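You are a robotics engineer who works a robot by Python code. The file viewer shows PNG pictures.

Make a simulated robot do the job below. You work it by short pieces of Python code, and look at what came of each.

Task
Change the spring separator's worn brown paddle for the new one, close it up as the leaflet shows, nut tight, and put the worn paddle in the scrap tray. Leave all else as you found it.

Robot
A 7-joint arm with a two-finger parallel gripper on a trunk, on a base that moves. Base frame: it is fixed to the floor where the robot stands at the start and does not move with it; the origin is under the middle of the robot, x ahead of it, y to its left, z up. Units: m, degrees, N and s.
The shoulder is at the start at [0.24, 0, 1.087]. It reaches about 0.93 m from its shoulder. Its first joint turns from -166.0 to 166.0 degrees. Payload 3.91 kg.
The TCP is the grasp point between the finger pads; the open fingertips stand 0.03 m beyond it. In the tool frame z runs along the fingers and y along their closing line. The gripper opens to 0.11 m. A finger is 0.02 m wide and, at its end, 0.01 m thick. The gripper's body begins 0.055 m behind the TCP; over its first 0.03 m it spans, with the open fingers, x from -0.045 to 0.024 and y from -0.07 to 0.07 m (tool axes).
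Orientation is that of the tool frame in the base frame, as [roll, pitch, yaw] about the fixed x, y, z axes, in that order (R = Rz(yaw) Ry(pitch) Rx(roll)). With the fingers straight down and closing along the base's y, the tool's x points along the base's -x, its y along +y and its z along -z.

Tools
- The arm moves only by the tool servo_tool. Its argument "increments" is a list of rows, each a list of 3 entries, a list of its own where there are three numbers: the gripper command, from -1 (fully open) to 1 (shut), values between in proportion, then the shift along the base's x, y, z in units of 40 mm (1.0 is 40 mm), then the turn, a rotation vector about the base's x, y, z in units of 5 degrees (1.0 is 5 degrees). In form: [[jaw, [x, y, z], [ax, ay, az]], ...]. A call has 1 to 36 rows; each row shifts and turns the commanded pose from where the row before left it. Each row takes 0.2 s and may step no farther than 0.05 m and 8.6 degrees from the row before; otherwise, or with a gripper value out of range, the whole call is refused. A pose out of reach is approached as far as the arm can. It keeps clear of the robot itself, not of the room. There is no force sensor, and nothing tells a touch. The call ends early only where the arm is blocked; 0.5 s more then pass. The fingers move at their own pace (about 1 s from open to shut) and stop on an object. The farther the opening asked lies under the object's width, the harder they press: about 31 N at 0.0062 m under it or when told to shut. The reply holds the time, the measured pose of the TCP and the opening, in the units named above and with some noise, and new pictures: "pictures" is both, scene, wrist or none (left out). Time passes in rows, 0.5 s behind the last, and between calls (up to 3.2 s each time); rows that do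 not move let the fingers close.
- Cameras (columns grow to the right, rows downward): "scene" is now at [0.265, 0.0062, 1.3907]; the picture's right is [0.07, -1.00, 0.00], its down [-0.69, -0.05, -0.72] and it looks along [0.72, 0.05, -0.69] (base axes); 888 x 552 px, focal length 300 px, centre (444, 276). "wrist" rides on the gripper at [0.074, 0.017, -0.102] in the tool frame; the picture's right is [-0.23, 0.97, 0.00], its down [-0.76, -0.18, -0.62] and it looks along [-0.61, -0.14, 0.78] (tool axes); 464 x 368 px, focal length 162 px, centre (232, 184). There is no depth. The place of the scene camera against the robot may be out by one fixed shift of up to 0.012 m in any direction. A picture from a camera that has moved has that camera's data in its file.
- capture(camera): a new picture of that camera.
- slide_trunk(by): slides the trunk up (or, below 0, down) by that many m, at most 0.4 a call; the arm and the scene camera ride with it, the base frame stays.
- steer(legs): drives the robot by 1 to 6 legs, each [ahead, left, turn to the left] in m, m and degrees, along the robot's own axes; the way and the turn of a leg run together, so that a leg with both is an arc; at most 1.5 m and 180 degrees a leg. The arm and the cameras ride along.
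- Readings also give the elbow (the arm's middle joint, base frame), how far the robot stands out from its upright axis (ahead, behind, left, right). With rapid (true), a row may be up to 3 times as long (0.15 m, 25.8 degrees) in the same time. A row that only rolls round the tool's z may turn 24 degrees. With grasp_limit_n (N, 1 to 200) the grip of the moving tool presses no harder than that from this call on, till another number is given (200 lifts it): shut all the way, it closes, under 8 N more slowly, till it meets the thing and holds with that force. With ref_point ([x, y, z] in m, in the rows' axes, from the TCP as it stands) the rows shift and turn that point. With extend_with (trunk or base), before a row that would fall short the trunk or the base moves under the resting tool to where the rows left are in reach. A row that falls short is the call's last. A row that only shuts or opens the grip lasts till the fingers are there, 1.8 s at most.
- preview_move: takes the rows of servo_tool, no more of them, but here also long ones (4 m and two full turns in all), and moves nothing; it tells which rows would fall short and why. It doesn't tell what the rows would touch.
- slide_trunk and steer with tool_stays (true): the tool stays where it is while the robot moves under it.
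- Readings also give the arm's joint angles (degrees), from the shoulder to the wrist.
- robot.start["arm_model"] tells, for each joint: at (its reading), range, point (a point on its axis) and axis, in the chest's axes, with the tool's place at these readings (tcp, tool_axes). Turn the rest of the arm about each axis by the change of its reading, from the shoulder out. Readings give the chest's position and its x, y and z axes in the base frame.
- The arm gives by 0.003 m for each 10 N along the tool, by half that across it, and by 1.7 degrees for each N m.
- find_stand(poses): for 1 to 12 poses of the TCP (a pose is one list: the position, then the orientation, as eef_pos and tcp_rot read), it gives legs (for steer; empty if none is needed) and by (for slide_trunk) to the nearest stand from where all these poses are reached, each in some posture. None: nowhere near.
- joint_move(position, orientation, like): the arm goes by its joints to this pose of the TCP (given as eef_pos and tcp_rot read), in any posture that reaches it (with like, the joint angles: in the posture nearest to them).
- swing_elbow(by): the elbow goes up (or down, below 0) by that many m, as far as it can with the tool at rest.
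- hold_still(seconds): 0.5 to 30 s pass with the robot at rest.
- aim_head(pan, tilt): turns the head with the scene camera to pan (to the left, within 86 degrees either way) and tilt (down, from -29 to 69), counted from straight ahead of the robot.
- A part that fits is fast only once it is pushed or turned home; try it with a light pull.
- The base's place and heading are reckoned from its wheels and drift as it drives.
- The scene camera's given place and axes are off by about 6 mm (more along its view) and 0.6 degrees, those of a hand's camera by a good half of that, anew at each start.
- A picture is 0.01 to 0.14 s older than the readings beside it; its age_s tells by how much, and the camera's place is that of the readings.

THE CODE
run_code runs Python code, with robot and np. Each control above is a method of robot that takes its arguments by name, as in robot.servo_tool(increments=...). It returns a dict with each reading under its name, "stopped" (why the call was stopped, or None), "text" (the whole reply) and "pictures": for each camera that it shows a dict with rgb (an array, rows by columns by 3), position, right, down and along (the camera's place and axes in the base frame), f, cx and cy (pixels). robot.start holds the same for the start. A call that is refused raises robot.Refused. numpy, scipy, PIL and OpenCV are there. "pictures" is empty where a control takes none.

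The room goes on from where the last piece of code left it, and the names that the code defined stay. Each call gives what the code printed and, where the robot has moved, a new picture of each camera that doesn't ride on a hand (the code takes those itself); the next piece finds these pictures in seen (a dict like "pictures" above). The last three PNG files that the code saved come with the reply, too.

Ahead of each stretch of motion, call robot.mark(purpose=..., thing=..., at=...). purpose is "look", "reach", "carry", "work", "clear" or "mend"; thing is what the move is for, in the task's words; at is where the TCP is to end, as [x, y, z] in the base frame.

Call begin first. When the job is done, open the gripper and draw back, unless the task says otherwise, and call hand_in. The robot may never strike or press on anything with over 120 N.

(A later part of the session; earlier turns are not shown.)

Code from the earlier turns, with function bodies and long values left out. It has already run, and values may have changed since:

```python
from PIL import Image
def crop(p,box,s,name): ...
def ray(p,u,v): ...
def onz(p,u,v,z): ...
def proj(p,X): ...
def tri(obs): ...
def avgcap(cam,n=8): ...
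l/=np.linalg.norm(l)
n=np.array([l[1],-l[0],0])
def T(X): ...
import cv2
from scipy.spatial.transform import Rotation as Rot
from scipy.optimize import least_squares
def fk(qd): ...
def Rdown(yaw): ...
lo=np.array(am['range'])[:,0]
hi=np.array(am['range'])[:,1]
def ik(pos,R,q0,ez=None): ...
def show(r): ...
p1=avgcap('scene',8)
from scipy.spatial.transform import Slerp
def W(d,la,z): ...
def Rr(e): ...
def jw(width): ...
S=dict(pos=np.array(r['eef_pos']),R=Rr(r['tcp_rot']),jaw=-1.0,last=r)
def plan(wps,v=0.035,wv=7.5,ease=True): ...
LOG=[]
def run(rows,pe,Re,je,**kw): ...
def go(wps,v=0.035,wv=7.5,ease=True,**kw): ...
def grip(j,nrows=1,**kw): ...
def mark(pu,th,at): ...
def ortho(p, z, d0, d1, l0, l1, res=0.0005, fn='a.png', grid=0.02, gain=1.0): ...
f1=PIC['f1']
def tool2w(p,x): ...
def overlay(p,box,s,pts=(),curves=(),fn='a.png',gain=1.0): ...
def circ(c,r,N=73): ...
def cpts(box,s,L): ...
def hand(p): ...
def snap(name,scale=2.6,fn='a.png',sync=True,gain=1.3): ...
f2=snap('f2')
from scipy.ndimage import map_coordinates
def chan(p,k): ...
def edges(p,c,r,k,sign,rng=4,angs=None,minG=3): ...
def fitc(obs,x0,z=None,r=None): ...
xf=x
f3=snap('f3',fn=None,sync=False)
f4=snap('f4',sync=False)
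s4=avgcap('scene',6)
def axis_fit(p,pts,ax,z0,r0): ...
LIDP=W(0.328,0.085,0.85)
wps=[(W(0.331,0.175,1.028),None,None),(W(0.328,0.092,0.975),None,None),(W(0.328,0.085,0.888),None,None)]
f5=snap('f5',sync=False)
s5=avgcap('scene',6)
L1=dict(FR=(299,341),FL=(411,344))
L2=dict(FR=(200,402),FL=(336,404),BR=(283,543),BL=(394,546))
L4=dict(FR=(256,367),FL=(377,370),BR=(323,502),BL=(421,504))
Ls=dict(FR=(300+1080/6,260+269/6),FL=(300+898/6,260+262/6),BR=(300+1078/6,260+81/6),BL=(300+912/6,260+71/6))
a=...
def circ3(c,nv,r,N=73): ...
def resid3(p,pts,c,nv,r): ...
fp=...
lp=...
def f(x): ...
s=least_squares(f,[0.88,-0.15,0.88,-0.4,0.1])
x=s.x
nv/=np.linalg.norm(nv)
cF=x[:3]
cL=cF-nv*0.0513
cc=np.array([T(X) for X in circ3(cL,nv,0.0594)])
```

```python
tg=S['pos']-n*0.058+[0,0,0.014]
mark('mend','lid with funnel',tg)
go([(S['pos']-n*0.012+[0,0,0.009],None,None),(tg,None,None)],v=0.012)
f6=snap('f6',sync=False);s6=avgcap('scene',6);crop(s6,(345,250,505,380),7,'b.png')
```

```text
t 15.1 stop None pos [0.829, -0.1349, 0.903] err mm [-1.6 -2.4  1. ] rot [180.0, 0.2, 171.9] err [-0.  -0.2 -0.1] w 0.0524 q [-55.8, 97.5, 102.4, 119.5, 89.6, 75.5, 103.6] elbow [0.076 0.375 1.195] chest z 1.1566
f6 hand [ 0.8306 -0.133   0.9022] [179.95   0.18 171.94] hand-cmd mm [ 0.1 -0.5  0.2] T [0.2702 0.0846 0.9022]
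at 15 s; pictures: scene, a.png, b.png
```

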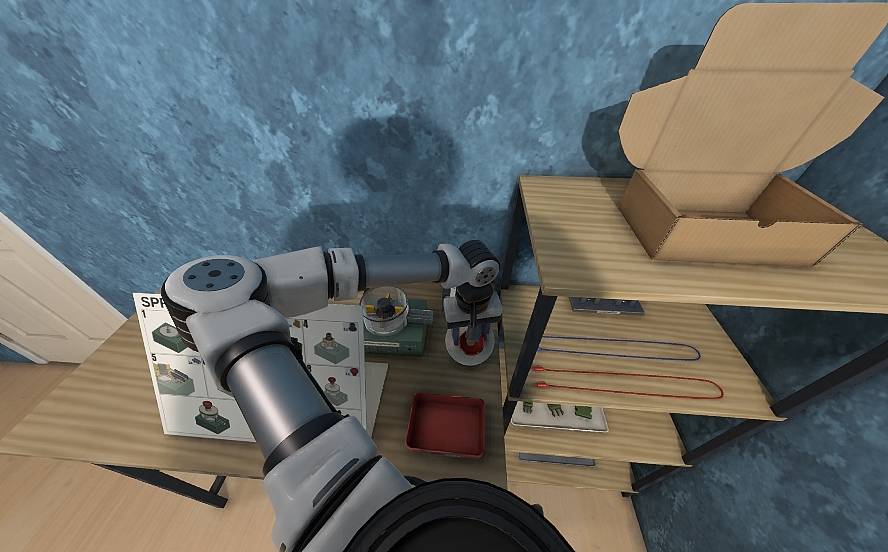

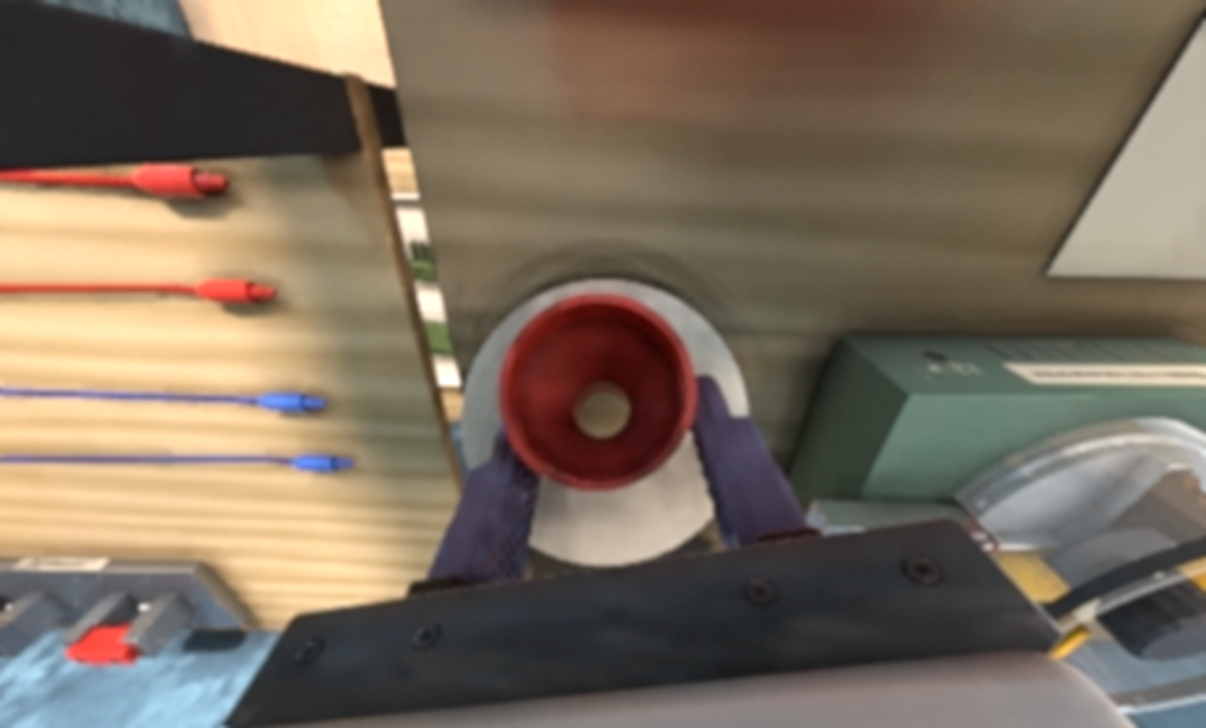

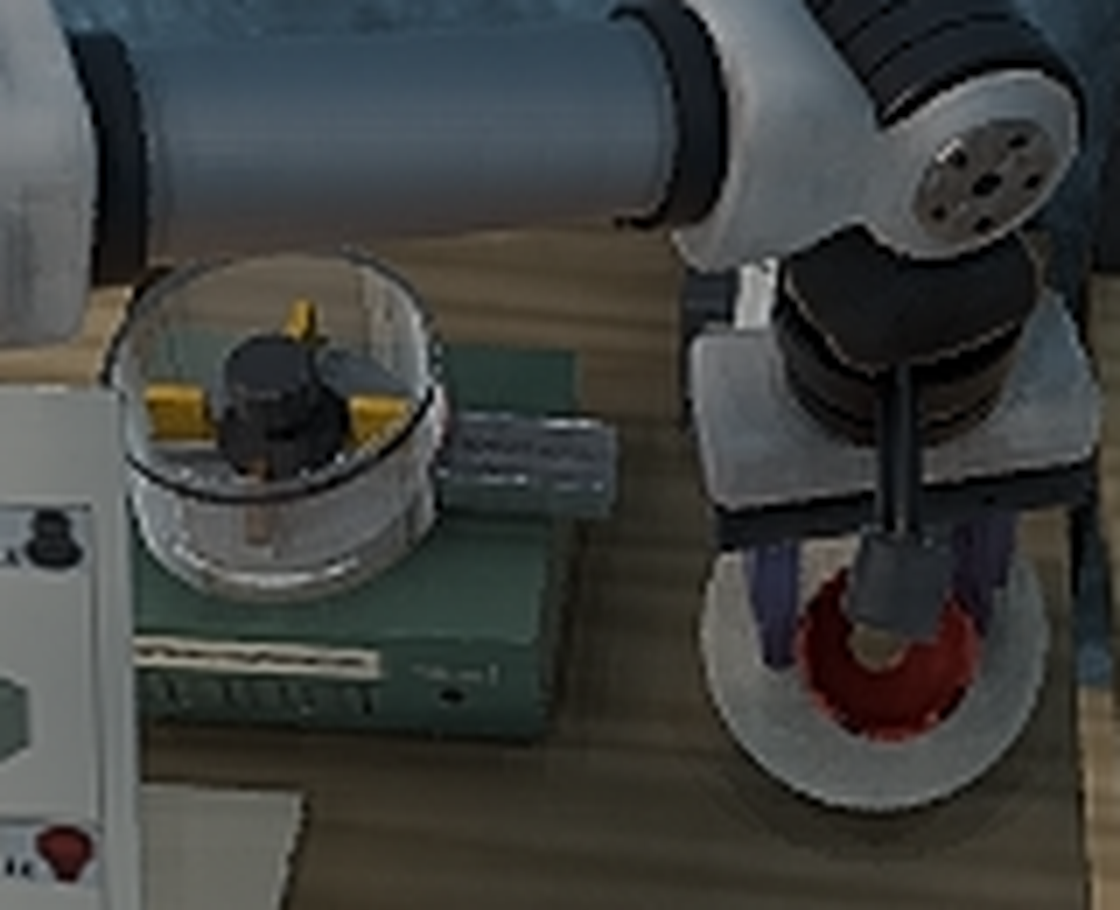

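```python
def edges3(p,c,nv,r,k,sign,idx,rng=3,minG=3):
    A=chan(p,k);out=[];cc=circ3(c,nv,r,73);co=circ3(c,nv,r+0.001,73)
    for i in idx:
        u=proj(p,cc[i]);tg=proj(p,cc[(i+1)%72])-proj(p,cc[(i-1)%72]);nn=np.array([tg[1],-tg[0]]);nn/=np.linalg.norm(nn)
        if nn@(proj(p,co[i])-u)<0:nn=-nn
        ts=np.arange(-rng,rng+.01,0.1);pts=u+ts[:,None]*nn
        v=map_coordinates(A,[pts[:,1]-0.5,pts[:,0]-0.5],order=3,mode='nearest');g=np.gradient(v,0.1)*sign
        j=np.argmax(g)
        if 2<j<len(ts)-3 and g[j]>minG: out.append(tuple(pts[j]))
    return out
d6=f6['tcp']-f5['tcp']
fp=edges3(f6,cF+d6,nv,0.028,'redn',-1,range(72));lp=edges3(f6,cL+d6,nv,0.0594,'g',-1,range(72),minG=8)
def f(x):
    nv=np.array([x[3],x[4],1.]);nv/=np.linalg.norm(nv);c=x[:3]
    return resid3(f6,fp,c,nv,0.0275)+resid3(f6,lp,c-nv*x[5],nv,0.0594)
s=least_squares(f,[*(cF+d6),-0.7,0.2,0.0513],loss='soft_l1',f_scale=0.3);x=s.x;nv6=np.array([x[3],x[4],1.]);nv6/=np.linalg.norm(nv6)
cF6=x[:3];cL6=cF6-nv6*x[5];print(len(fp),len(lp),np.median(abs(s.fun)),'gap',x[5])
print('funnel rim',T(cF6),'in tool',f6['R'].inv().apply(cF6-f6['tcp']),'normal',nv6@n,nv6@l,nv6[2],np.degrees(np.arccos(nv6[2])))
cc=np.array([T(X) for X in circ3(cL6,nv6,0.0594)]);print('lid centre',T(cL6),'low',cc[cc[:,2].argmin()],'high',cc[cc[:,2].argmax()])
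overlay(f6,(160,90,320,240),7,[cF6],[circ3(cF6,nv6,0.0275),circ3(cL6,nv6,0.0594)],fn='a.png',gain=1.3)
s6c=dict(s6);s6c['position']=s6['position']+np.array([0,0.009,0])
overlay(s6c,(430,300,510,380),12,[cF6],[circ3(cF6,nv6,0.0275),circ3(cL6,nv6,0.0594)],fn='b.png',gain=1.5)
for nm,ob in (('leaf foot',[(f6,1045/2.6,276/2.6),(f5,1178/2.6,110/2.6),(f2,576/2.6,92/2.6),(f1,605/2.6,96/2.6),(f4,586/2.6,99/2.6)]),('sep top',[(f6,908/2.6,395/2.6),(f5,1024/2.6,231/2.6),(f2,389/2.6,165/2.6)]),('sep bot',[(f6,843/2.6,337/2.6),(f5,905/2.6,207/2.6)]),('plug',[(f6,326/2.6,403/2.6),(f5,257/2.6,304/2.6),(f1,141/2.6,208/2.6),(f4,84/2.6,222/2.6)])):
    X,e=tri(ob);print(nm,T(X),e)
overlay(f6,(300,60,464,200),7,fn='c.png',gain=1.6);
```

```text
67 54 0.11677795541632091 gap 0.054889030848634356
funnel rim [0.2495 0.0821 0.8957] in tool [0.0207 0.0025 0.0065] normal -0.6400709070200509 -0.04007858809421354 0.7672697965923745 39.89065197198123
lid centre [0.2847 0.0843 0.8535] low [0.2391 0.0823 0.8154] high [0.3302 0.0864 0.8916]
leaf foot [0.2378 0.2768 0.805 ] [array([ 0.4, -0.3]), array([-1.1,  1.5]), array([ 0.1, -0.2]), array([-0.5, -1. ]), array([0.4, 0.7])]
sep top [0.2658 0.1976 0.8623] [array([ 0.7, -0.7]), array([-0.9,  1.4]), array([-0.3, -0.1])]
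sep bot [0.2649 0.1967 0.8076] [array([-0.1, -0. ]), array([0.1, 0. ])]
plug [ 0.3032 -0.0607  0.8065] [array([-0.1, -0. ]), array([-0.2,  0.8]), array([-0.4, -0.9]), array([0.7, 0.4])]
at 15 s; pictures: a.png, b.png, c.png
```

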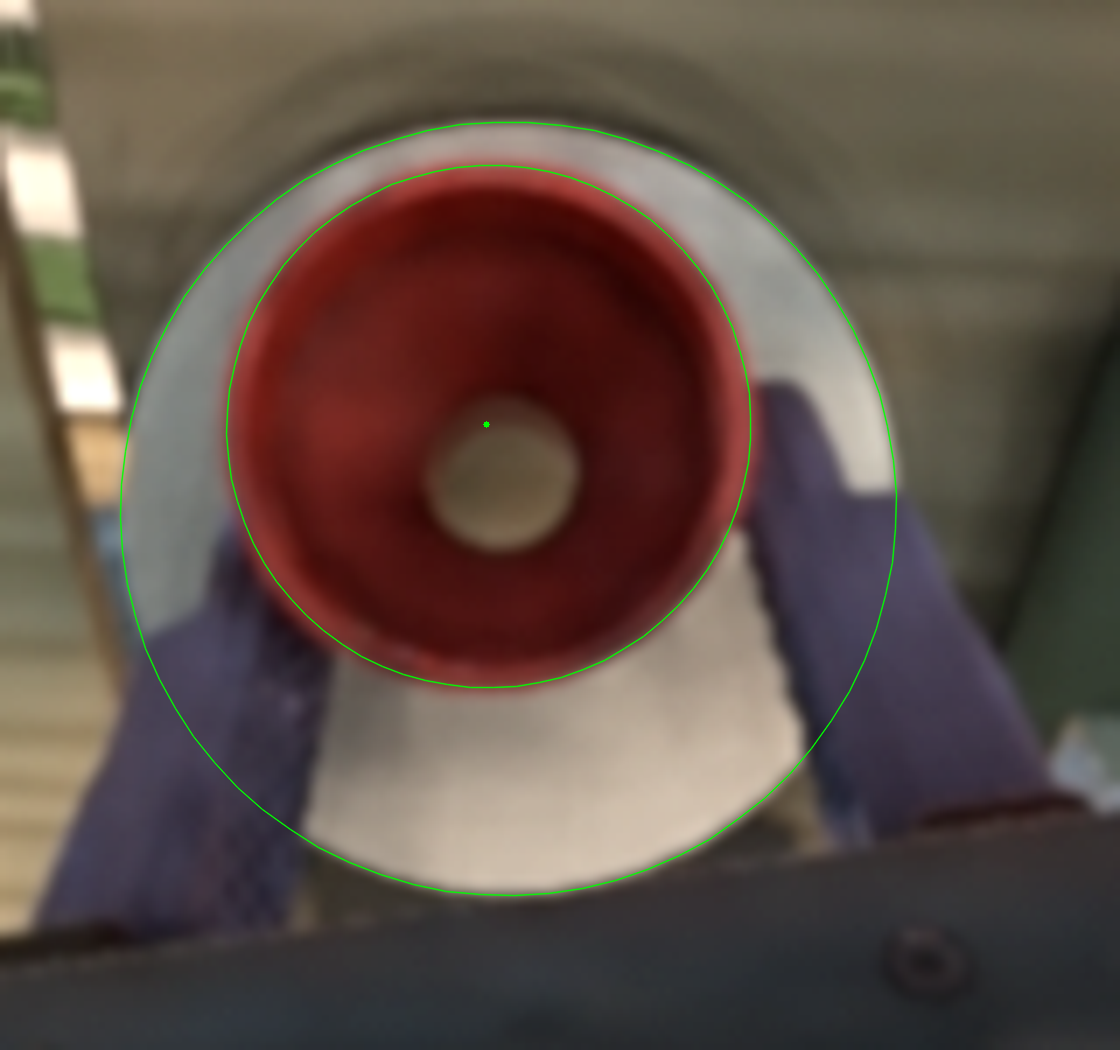

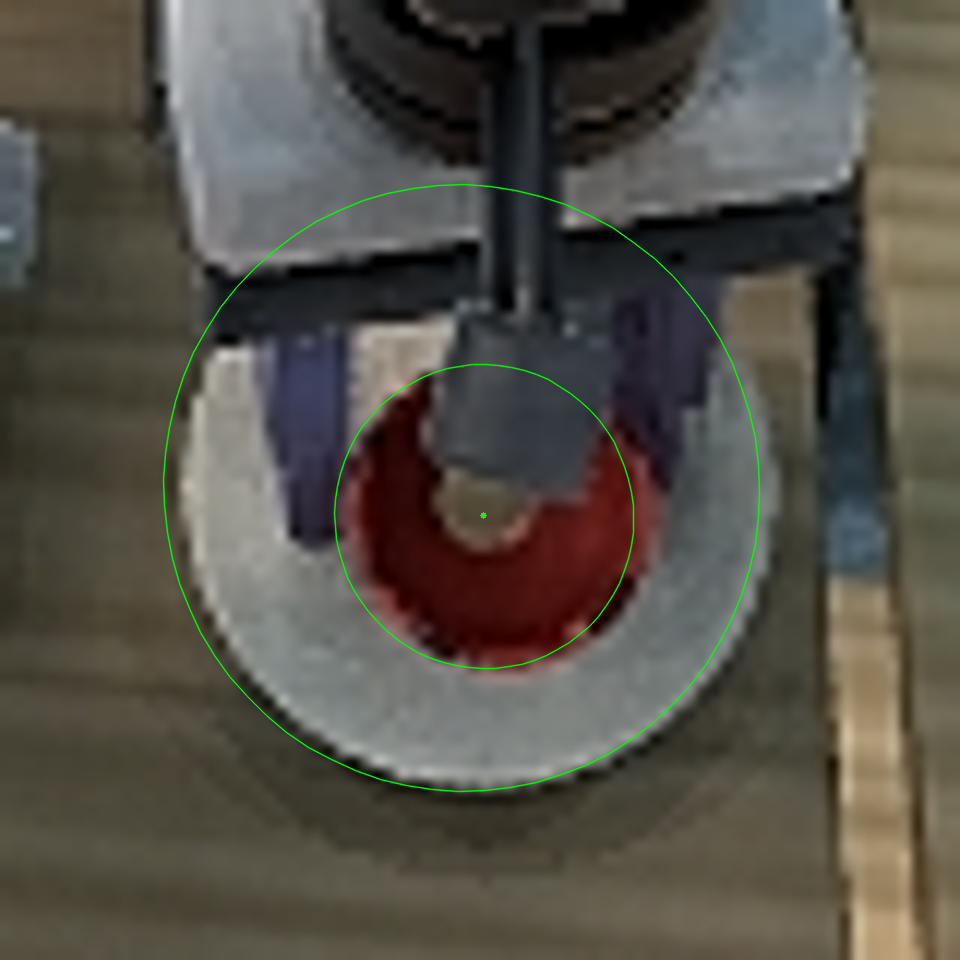

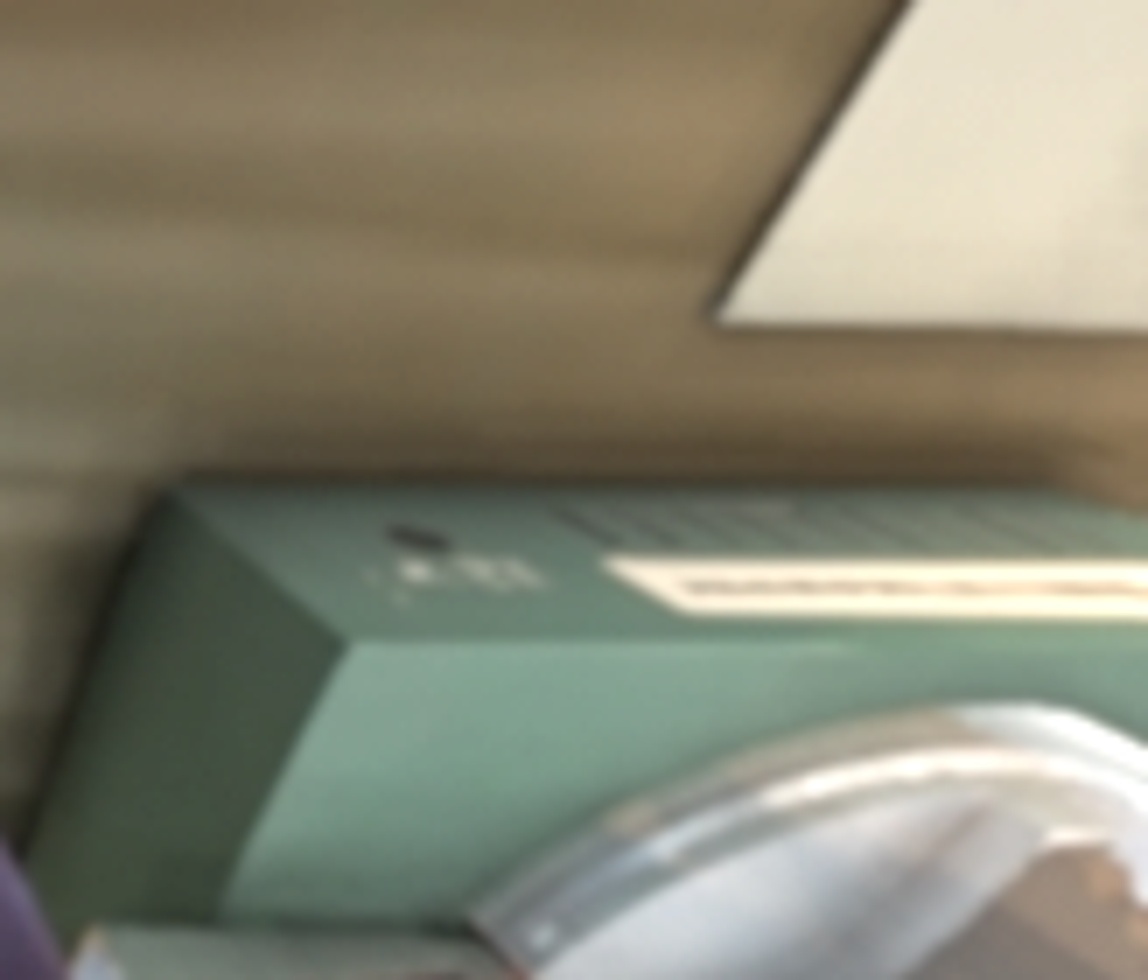

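```python
def chest(r): return np.array(r['chest position']),Rot.from_euler('z',r['robot x, y, heading'][2],degrees=True)
def jac(q):
    p_,R_,_=fk(q);J=np.zeros((6,7))
    for i in range(7):
        dq=q.copy();dq[i]+=1e-3;p2_,R2_,_=fk(dq);J[:3,i]=(p2_-p_)/np.radians(1e-3);J[3:,i]=Rot.from_matrix(R2_@R_.T).as_rotvec()/np.radians(1e-3)
    return J
def sim(rows,r=None):
    r=r or S['last'];cp,cR=chest(r);q=np.array(r['joint angles'],float);p_,R_,_=fk(q);out=[q.copy()]
    for j,d,a in rows:
        p_=p_+cR.inv().apply(np.array(d)*0.04);R_=Rot.from_rotvec(cR.inv().apply(np.radians(np.array(a)*5))).as_matrix()@R_
        for k in range(4):
            pc,Rc,_=fk(q);e=np.r_[p_-pc,Rot.from_matrix(R_@Rc.T).as_rotvec()];q=q+np.degrees(np.linalg.pinv(jac(q))@e)
        out.append(q.copy())
    return out
LEAF=np.array([W(0.203-0.133*t,la,1.065-0.26*t) for t in np.linspace(0,1,14) for la in np.linspace(0.27,0.60,34)])
def segd(P,a,b):
    t=np.clip((P-a)@(b-a)/((b-a)@(b-a)),0,1);return np.linalg.norm(P-a-t[:,None]*(b-a),axis=1).min()
def clear(q,r=None):
    cp,cR=chest(r or S['last']);t_,R_,pts=fk(q);pts=cR.apply(pts)+cp;t_=cR.apply(t_)+cp;Rw=cR*Rot.from_matrix(R_)
    cam=t_+Rw.apply([0.085,0.019,-0.115])
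    return dict(fore=round(segd(LEAF,pts[4],pts[5]),3),elb=round(segd(LEAF,pts[3],pts[4]),3),up=round(segd(LEAF,pts[1],pts[3]),3),hand=round(segd(LEAF,pts[5],t_),3),cam=round(segd(LEAF,cam,t_+Rw.apply([0.04,0.01,-0.16])),3),elbow=T(pts[3]).round(3),q=q.round())
def chk(wps,**k):
    rows=plan(wps,**k)[0];qs=sim(rows);cl=[clear(q) for q in qs]
    print('rows',len(rows),'min',{kk:min(c[kk] for c in cl) for kk in ('fore','elb','up','hand','cam')},'end',cl[-1]['elbow'],cl[-1]['q'])
    if len(rows)<=36:print(robot.preview_move(increments=rows)['text'])
# validate the elbow prediction on the last long carry
rr=LOG[-3][2];d=LOG[-2][0]-LOG[-3][0];print(sim([[0,list(d/0.04/10),[0,0,0]]]*10,rr)[-1].round(1),LOG[-2][2]['joint angles'])
print('now',clear(np.array(S['last']['joint angles'])))
print('tray back rim',T(onz(s6c,417,393,0.835)),T(onz(s6c,483,399,0.835)))
axr=np.cross(nv6,[0,0,1]);Rlev=Rot.from_rotvec(axr/np.linalg.norm(axr)*np.arccos(nv6[2]))
relT=f6['tcp']-cL6
def lidpose(fr,cen): Rf=Rot.from_rotvec(Rlev.as_rotvec()*fr);return (cen+Rf.apply(relT),Rf*S['R'],None)
wps=[lidpose(0.5,W(0.255,0.092,0.848)),lidpose(1,W(0.24,0.097,0.824))]
chk(wps,wv=5)
```

```text
[-50.5  93.4 101.8 107.3  90.4  77.7 109.9] [-50.4, 95.1, 103.2, 107.6, 88.8, 76.1, 110.1]
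now {'fore': np.float64(0.094), 'elb': np.float64(0.111), 'up': np.float64(0.182), 'hand': np.float64(0.2), 'cam': np.float64(0.19), 'elbow': array([0.077, 0.375, 1.196]), 'q': array([-56.,  98., 102., 120.,  90.,  76., 104.])}
tray back rim [0.1562 0.1919 0.835 ] [0.153 0.051 0.835]
rows 9 min {'fore': np.float64(0.045), 'elb': np.float64(0.043), 'up': np.float64(0.105), 'hand': np.float64(0.2), 'cam': np.float64(0.18)} end [0.127 0.327 1.138] [-45.  89. 108.  91.  62.  99. 122.]
every row is in reach
at 15 s; pictures: scene
```

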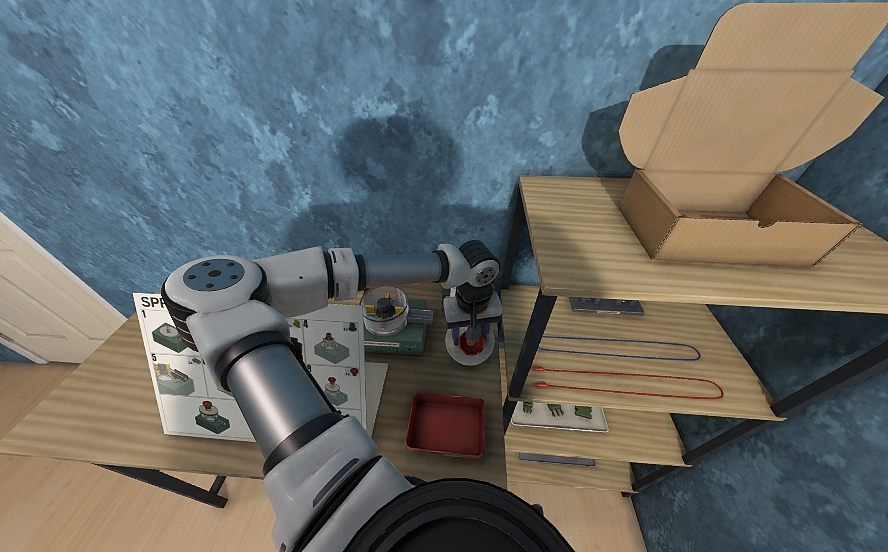

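```python
def swung(r,by):
    q=np.array(r['joint angles'],float);z0=fk(q)[2][3][2];p0_,R0_,_=fk(q)
    for it in range(400):
        J=jac(q);nl=np.linalg.svd(J)[2][-1]
        dz=fk(q+nl*0.5)[2][3][2]-fk(q)[2][3][2];nl*=np.sign(dz)*np.sign(by)
        qn=q+nl*0.5;pc,Rc,_=fk(qn);qn=qn+np.degrees(np.linalg.pinv(J)@np.r_[p0_-pc,Rot.from_matrix(R0_@Rc.T).as_rotvec()])
        if (qn>hi).any() or (qn<lo).any():break
        q=qn
        if abs(fk(q)[2][3][2]-z0)>abs(by):break
    rr=dict(r);rr['joint angles']=list(q);return rr
def chk2(wps,r,**k):
    rows=plan(wps,**k)[0];qs=sim(rows,r);cl=[clear(q) for q in qs]
    print('rows',len(rows),'min',{kk:float(min(c[kk] for c in cl)) for kk in ('fore','elb','up','hand','cam')},'end',cl[-1]['elbow'],cl[-1]['q'],'qmax',np.max(qs,0).round())
for by in (0.05,0.08,0.11,0.2):
    rr=swung(S['last'],by);print(by,clear(np.array(rr['joint angles'])))
    chk2(wps,rr,wv=5)
    chk2(wps+[(W(0.3,0.1,1.0),172,None),(W(0.333,0.29,1.0),172,None),(W(0.31,0.29,0.915),158,None)],rr)
    chk2(wps+[(W(0.3,0.1,1.0),172,None),(W(0.333,0.29,1.0),172,None),(W(0.305,0.485,0.95),248,None),(W(0.305,0.485,0.855),248,None)],rr)
```

```text
0.05 {'fore': np.float64(0.12), 'elb': np.float64(0.144), 'up': np.float64(0.218), 'hand': np.float64(0.2), 'cam': np.float64(0.19), 'elbow': array([0.082, 0.358, 1.246]), 'q': array([-53., 106., 108., 119.,  84.,  67., 104.])}
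rows 9 min {'fore': 0.068, 'elb': 0.068, 'up': 0.125, 'hand': 0.2, 'cam': 0.18} end [0.135 0.318 1.17 ] [-42.  94. 114.  91.  56.  94. 126.] qmax [-42. 106. 114. 119.  84.  94. 126.]
rows 20 min {'fore': 0.07, 'elb': 0.07, 'up': 0.127, 'hand': 0.105, 'cam': 0.03} end [-0.009  0.422  1.23 ] [-71. 103. 106. 104.  80.  71. 151.] qmax [-43. 113. 114. 119.  84.  93. 151.]
rows 30 min {'fore': 0.037, 'elb': 0.071, 'up': 0.129, 'hand': 0.1, 'cam': 0.058} end [-0.027  0.435  1.2  ] [-74.  99. 118.  78.  74.  66.  92.] qmax [-43. 114. 118. 119.  84.  93. 140.]
0.08 {'fore': np.float64(0.136), 'elb': np.float64(0.165), 'up': np.float64(0.243), 'hand': np.float64(0.2), 'cam': np.float64(0.19), 'elbow': array([0.085, 0.343, 1.277]), 'q': array([-51., 112., 112., 119.,  80.,  61., 105.])}
rows 9 min {'fore': 0.083, 'elb': 0.083, 'up': 0.139, 'hand': 0.2, 'cam': 0.18} end [0.139 0.31  1.188] [-41.  98. 117.  91.  53.  91. 128.] qmax [-41. 112. 117. 119.  80.  91. 128.]
rows 20 min {'fore': 0.084, 'elb': 0.085, 'up': 0.141, 'hand': 0.105, 'cam': 0.03} end [-0.003  0.412  1.255] [-70. 108. 110. 104.  76.  67. 152.] qmax [-41. 119. 118. 119.  80.  90. 152.]
rows 30 min {'fore': 0.044, 'elb': 0.086, 'up': 0.143, 'hand': 0.1, 'cam': 0.058} end [-0.016  0.427  1.221] [-72. 103. 124.  78.  68.  61.  94.] qmax [-41. 119. 124. 119.  80.  90. 141.]
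0.11 {'fore': np.float64(0.151), 'elb': np.float64(0.186), 'up': np.float64(0.265), 'hand': np.float64(0.2), 'cam': np.float64(0.19), 'elbow': array([0.088, 0.323, 1.306]), 'q': array([-49., 117., 117., 119.,  76.,  55., 106.])}
rows 9 min {'fore': 0.097, 'elb': 0.097, 'up': 0.153, 'hand': 0.2, 'cam': 0.18} end [0.143 0.3   1.206] [-39. 101. 121.  91.  49.  88. 130.] qmax [-39. 117. 121. 119.  76.  88. 130.]
rows 20 min {'fore': 0.098, 'elb': 0.099, 'up': 0.155, 'hand': 0.105, 'cam': 0.03} end [0.004 0.401 1.278] [-68. 112. 115. 104.  72.  62. 154.] qmax [-39. 124. 121. 119.  76.  88. 154.]
rows 30 min {'fore': 0.05, 'elb': 0.1, 'up': 0.157, 'hand': 0.1, 'cam': 0.058} end [-0.004  0.417  1.239] [-69. 107. 130.  78.  61.  57.  96.] qmax [-39. 124. 130. 119.  76.  87. 144.]
0.2 {'fore': np.float64(0.169), 'elb': np.float64(0.213), 'up': np.float64(0.289), 'hand': np.float64(0.2), 'cam': np.float64(0.19), 'elbow': array([0.091, 0.292, 1.341]), 'q': array([-44., 124., 124., 119.,  70.,  47., 109.])}
rows 9 min {'fore': 0.115, 'elb': 0.116, 'up': 0.172, 'hand': 0.2, 'cam': 0.18} end [0.149 0.285 1.228] [-36. 105. 127.  91.  44.  85. 133.] qmax [-36. 124. 127. 119.  70.  85. 133.]
rows 20 min {'fore': 0.106, 'elb': 0.118, 'up': 0.174, 'hand': 0.105, 'cam': 0.03} end [0.014 0.382 1.307] [-65. 117. 121. 104.  66.  56. 156.] qmax [-36. 130. 127. 119.  70.  84. 156.]
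rows 30 min {'fore': 0.057, 'elb': 0.119, 'up': 0.176, 'hand': 0.1, 'cam': 0.058} end [0.012 0.403 1.26 ] [-65. 111. 138.  78.  52.  53. 100.] qmax [-37. 130. 138. 119.  70.  83. 147.]
at 15 s; pictures: none, as the robot has not moved
```

```python
mark('mend','lid with funnel',wps[-1][0])
r=robot.swing_elbow(by=0.11);show(r);S['last']=r
chk(wps,wv=5)
go(wps,wv=5)
f7=snap('f7',sync=False);s7=avgcap('scene',6);crop(s7,(345,250,525,400),6,'b.png')
print(clear(np.array(S['last']['joint angles'])))
```

```text
None {'time': 16.2, 'eef_pos': [0.8292, -0.1351, 0.9029], 'tcp_rot': [180.0, 0.2, 171.8], 'grip_width': 0.0524, 'joint angles': [-48.6, 117.1, 116.6, 119.4, 76.0, 55.1, 106.5], 'elbow': [0.7486, 0.1535, 1.3079], 'robot x, y, heading': [0.2205, 0.1255, -21.8], 'chest position': [0.3522, 0.0741, 1.1559]}
rows 9 min {'fore': np.float64(0.098), 'elb': np.float64(0.098), 'up': np.float64(0.152), 'hand': np.float64(0.2), 'cam': np.float64(0.18)} end [0.145 0.301 1.206] [-39. 101. 121.  90.  49.  88. 130.]
every row is in reach
t 18.4 stop None pos [0.8253, -0.116, 0.8704] err mm [-1.4 -0.6 -0.2] rot [171.6, -38.8, 174.8] err [-0.1 -0.3 -0.2] w 0.0524 q [-41.2, 97.0, 116.8, 90.7, 53.6, 91.5, 127.1] elbow [0.138 0.316 1.186] chest z 1.1579
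f7 hand [ 0.8258 -0.1162  0.8711] [171.52 -38.74 174.81] hand-cmd mm [-0.9 -0.8  0.6] T [0.2595 0.0983 0.8711]
{'fore': np.float64(0.082), 'elb': np.float64(0.082), 'up': np.float64(0.137), 'hand': np.float64(0.223), 'cam': np.float64(0.188), 'elbow': array([0.14 , 0.311, 1.186]), 'q': array([-41.,  97., 117.,  91.,  54.,  92., 127.])}
at 18 s; pictures: scene, a.png, b.png
```

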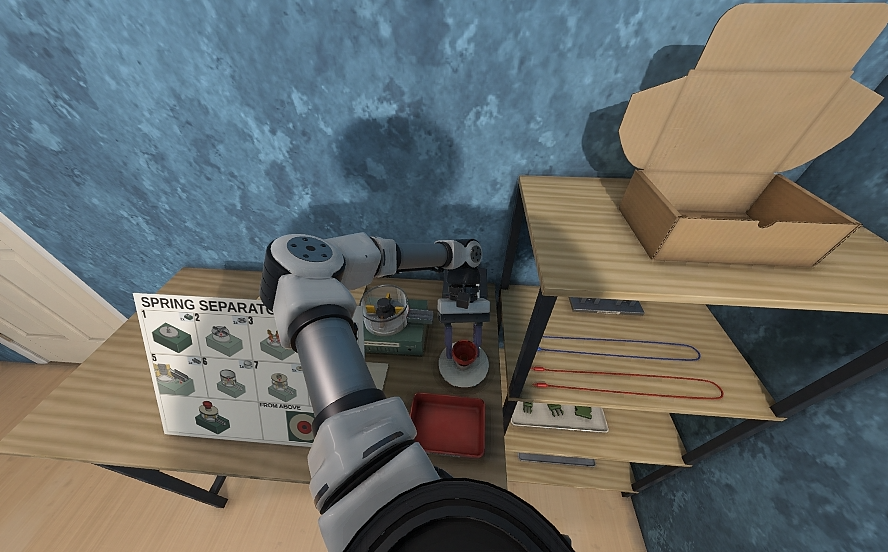

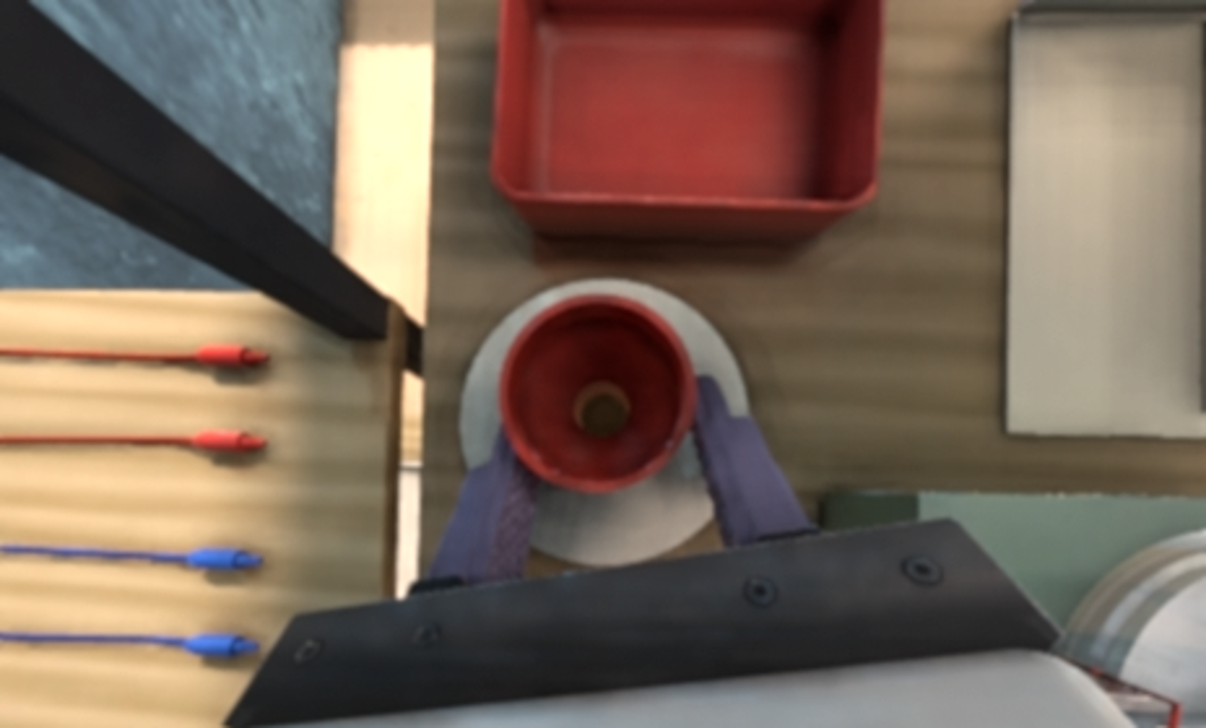

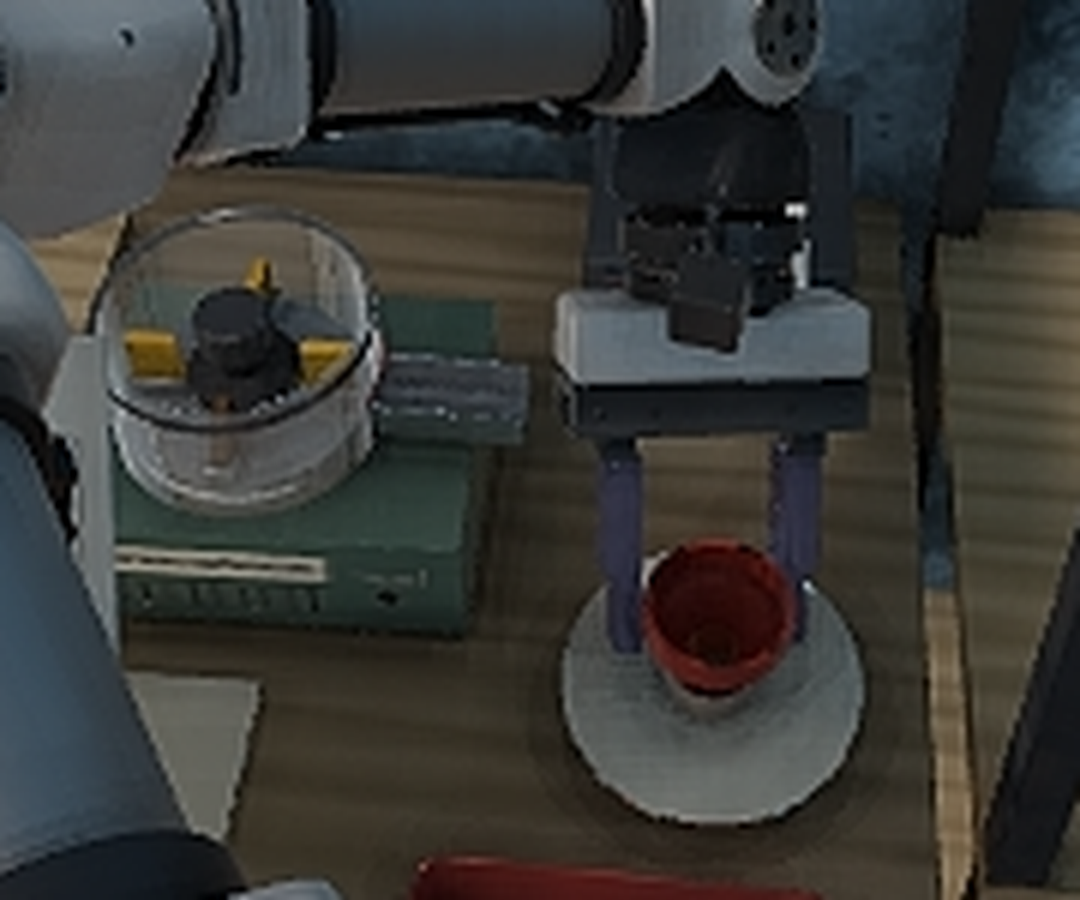

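```python
mark('carry','lid with funnel',S['pos']-[0,0,0.016])
go([(S['pos']-[0,0,0.014],None,None)],v=0.006)
f8=snap('f8',sync=False,fn=None)
def diff(a,b,box): return np.abs(a['rgb'].astype(float)-b['rgb'].astype(float))[box[1]:box[3],box[0]:box[2]].mean()
def lidfit(p,cF0,nv0):
    fp=edges3(p,cF0,nv0,0.0275,'redn',-1,range(72));lp=edges3(p,cF0-nv0*0.054,nv0,0.0594,'g',-1,range(72),minG=6)
    def f(x):
        nv=np.array([x[3],x[4],1.]);nv/=np.linalg.norm(nv);c=x[:3]
        return resid3(p,fp,c,nv,0.0275)+resid3(p,lp,c-nv*x[5],nv,0.0594)
    s=least_squares(f,[*cF0,nv0[0]/nv0[2],nv0[1]/nv0[2],0.054],loss='soft_l1',f_scale=0.3);x=s.x;nv=np.array([x[3],x[4],1.]);nv/=np.linalg.norm(nv)
    print('rim',x[:3],'in tool',p['R'].inv().apply(x[:3]-p['tcp']),'lid',T(x[:3]-nv*x[5]),'gap',x[5].round(4),'tilt',np.degrees([nv@n,nv@l]).round(2),len(fp),len(lp),np.median(abs(s.fun)).round(2))
    return x[:3],nv
inT=f6['R'].inv().apply(cF6-f6['tcp'])
for pp in (f7,f8):lidfit(pp,tool2w(pp,inT),np.array([0,0,1.]))
s8=avgcap('scene',6);crop(s8,(425,320,505,400),10,'b.png')
```

```text
t 19.5 stop None pos [0.826, -0.1155, 0.857] err mm [-0.7 -0.1  0.4] rot [171.6, -38.7, 174.8] err [-0.1 -0.4 -0.2] w 0.0524 q [-40.9, 95.8, 117.5, 90.0, 54.7, 90.8, 127.5] elbow [0.141 0.308 1.175] chest z 1.1578
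f8 hand [ 0.826  -0.1145  0.8575] [171.51 -38.6  174.83] hand-cmd mm [-0.7  0.9  0.9] T [0.2591 0.1    0.8575]
rim [ 0.8071 -0.1112  0.8804] in tool [0.0207 0.0026 0.0052] lid [0.2396 0.096  0.8241] gap 0.0563 tilt [0.61 0.05] 67 58 0.21
rim [ 0.8073 -0.1094  0.8669] in tool [0.0208 0.0027 0.0051] lid [0.2393 0.0977 0.8104] gap 0.0564 tilt [0.43 0.08] 67 58 0.19
at 20 s; pictures: scene, b.png
```

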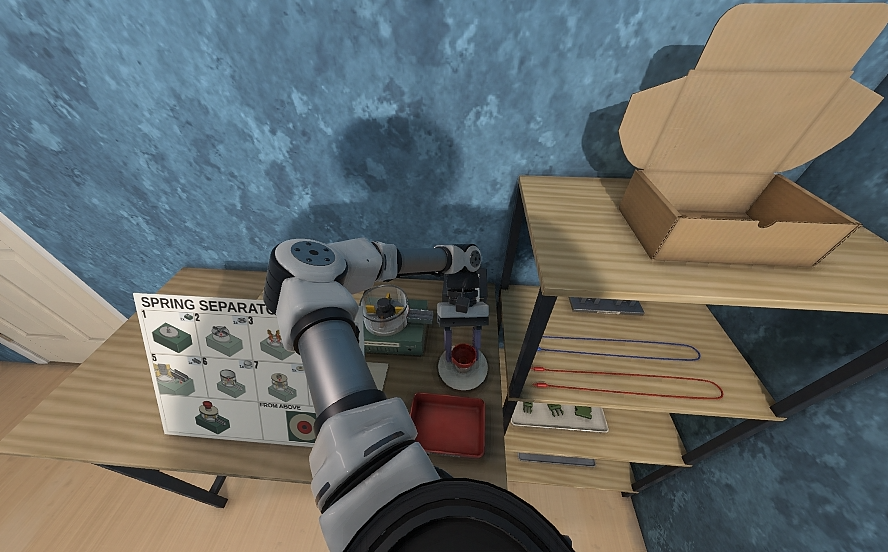

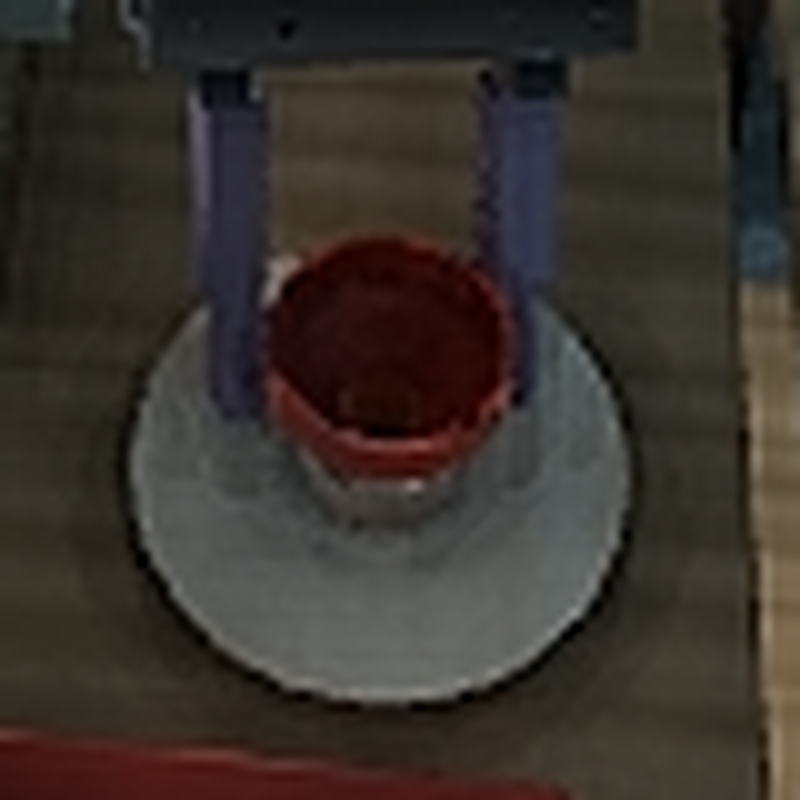

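```python
go([(S['pos']-[0,0,0.004],None,None)],v=0.006)
f9=snap('f9',sync=False,fn=None);lidfit(f9,tool2w(f9,inT),np.array([0,0,1.]));
```

```text
t 20.2 stop None pos [0.8246, -0.1156, 0.8516] err mm [-2.1 -0.2 -1. ] rot [171.5, -39.2, 175.0] err [ 0.   0.1 -0. ] w 0.0524 q [-40.6, 95.1, 117.9, 89.2, 54.8, 91.0, 127.8] elbow [0.141 0.309 1.175] chest z 1.1578
f9 hand [ 0.8268 -0.1155  0.8518] [171.46 -39.14 174.76] hand-cmd mm [ 0.1 -0.1 -0.8] T [0.2602 0.0994 0.8518]
rim [ 0.8082 -0.1105  0.8612] in tool [0.0207 0.0026 0.0051] lid [0.2393 0.0974 0.8053] gap 0.056 tilt [ 1.83 -0.26] 68 58 0.14
at 20 s; pictures: scene
```

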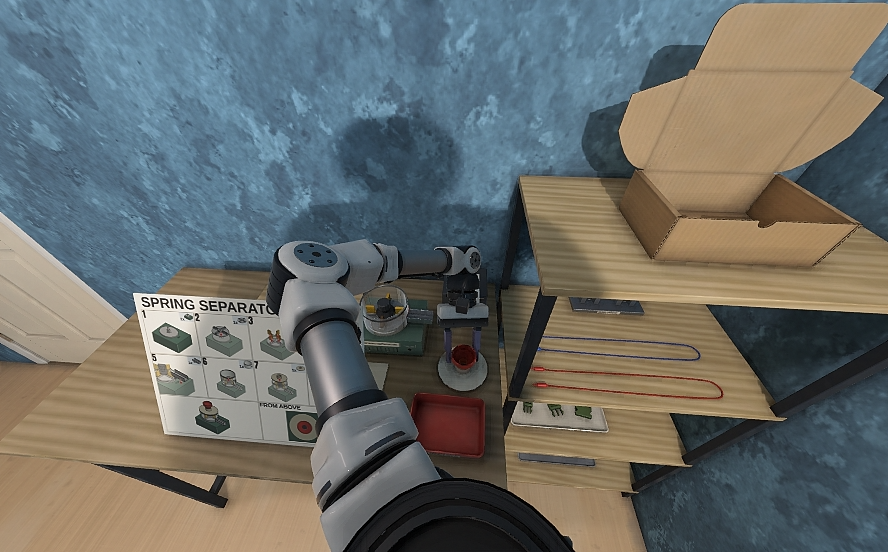

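```python
AX=np.array([0.9645,0.0345])
zb=S['R'].apply([0,0,-1])
pA=S['pos']+zb*0.03+[0,0,0.012]
Rmid=Slerp([0,1],Rot.concatenate([S['R'],Rr([180,0,165])]))([0.6])[0]
mark('clear','lid with funnel',pA)
grip(jw(0.078),2)
wps=[(pA,None,None),(W(0.30,0.13,0.985),Rmid,None),([*AX,1.0],162,jw(0.055))]
chk(wps,wv=6)
```

```text
t 21.1 stop None pos [0.8246, -0.1156, 0.8516] err mm [-2.1 -0.2 -1. ] rot [171.5, -39.2, 175.0] err [ 0.   0.1 -0. ] w 0.0784 q [-40.6, 95.1, 117.9, 89.2, 54.8, 91.0, 127.8] elbow [0.141 0.309 1.175] chest z 1.1578
rows 11 min {'fore': np.float64(0.07), 'elb': np.float64(0.069), 'up': np.float64(0.124), 'hand': np.float64(0.127), 'cam': np.float64(0.066)} end [-0.002  0.403  1.282] [-70. 111. 102.  99.  70.  76. 152.]
every row is in reach
at 21 s; pictures: scene
```

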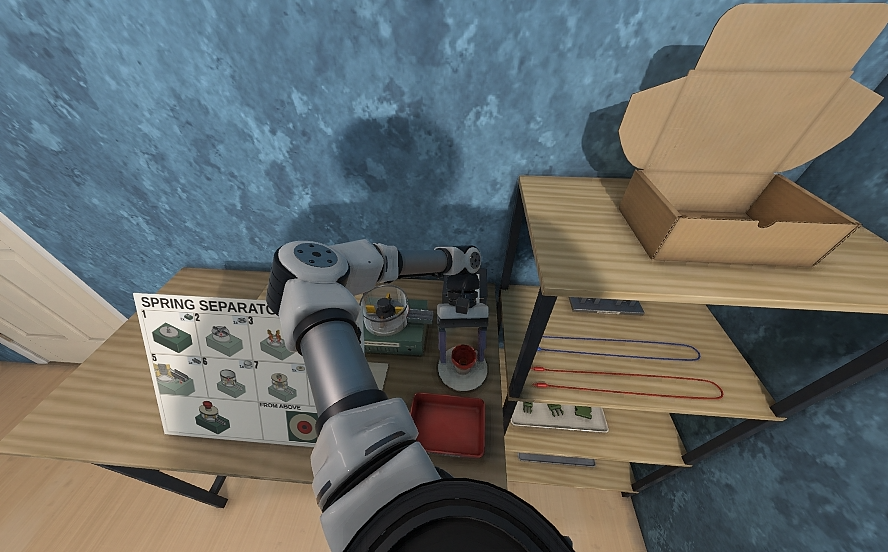

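```python
f10=snap('f10',sync=False,fn=None);LIDRIM,_=lidfit(f10,tool2w(f10,inT),np.array([0,0,1.]))
s10=avgcap('scene',6)
def shift(a,b,box):
    A=a['rgb'][box[1]:box[3],box[0]:box[2]].mean(2).astype(np.float32);B=b['rgb'][box[1]:box[3],box[0]:box[2]].mean(2).astype(np.float32)
    return np.round(cv2.phaseCorrelate(A,B,cv2.createHanningWindow(A.shape[::-1],cv2.CV_32F))[0],2)
print('leaflet shift',shift(s6,s10,(155,385,250,440)),'shelf shift',shift(s6,s10,(520,330,640,430)))
pA=S['pos']+zb*0.008+[0,0,0.05]
R1=Slerp([0,1],Rot.concatenate([S['R'],Rr([180,0,165])]))([0.15,0.65])
wps=[(pA,R1[0],None),(W(0.30,0.14,0.99),R1[1],None),([*AX,1.0],162,jw(0.055))]
chk(wps,wv=6)
mark('reach','nut',[*AX,0.925])
go(wps,wv=6)
n1=snap('n1',sync=False);s11=avgcap('scene',6);crop(s11,(345,250,525,400),6,'b.png')
overlay(n1,(150,50,330,200),7,fn='c.png',gain=1.5);
```

```text
f10 hand [ 0.8267 -0.1155  0.8518] [171.46 -39.13 174.75] hand-cmd mm [ 0.  -0.1 -0.8] T [0.2601 0.0993 0.8518]
rim [ 0.8079 -0.1104  0.8608] in tool [0.0206 0.0026 0.0056] lid [0.2392 0.0974 0.8052] gap 0.0556 tilt [ 1.65 -0.3 ] 69 58 0.12
leaflet shift [0.12 0.11] shelf shift [-0.02  0.01]
rows 11 min {'fore': np.float64(0.07), 'elb': np.float64(0.069), 'up': np.float64(0.124), 'hand': np.float64(0.128), 'cam': np.float64(0.066)} end [-0.002  0.403  1.281] [-70. 111. 102.  99.  70.  76. 152.]
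every row is in reach
t 23.8 stop None pos [0.9643, 0.0339, 1.0014] err mm [-0.2 -0.6  1.4] rot [179.9, -0.1, 161.8] err [ 0.1  0.1 -0.2] w 0.0548 q [-70.6, 105.7, 96.1, 98.8, 75.3, 81.7, 150.2] elbow [-0.007  0.413  1.249] chest z 1.1561
n1 hand [0.9642 0.0338 1.0017] [179.92   0.05 161.95] hand-cmd mm [-0.3 -0.7  1.7] T [0.3321 0.2891 1.0017]
at 24 s; pictures: scene, a.png, b.png, c.png
```

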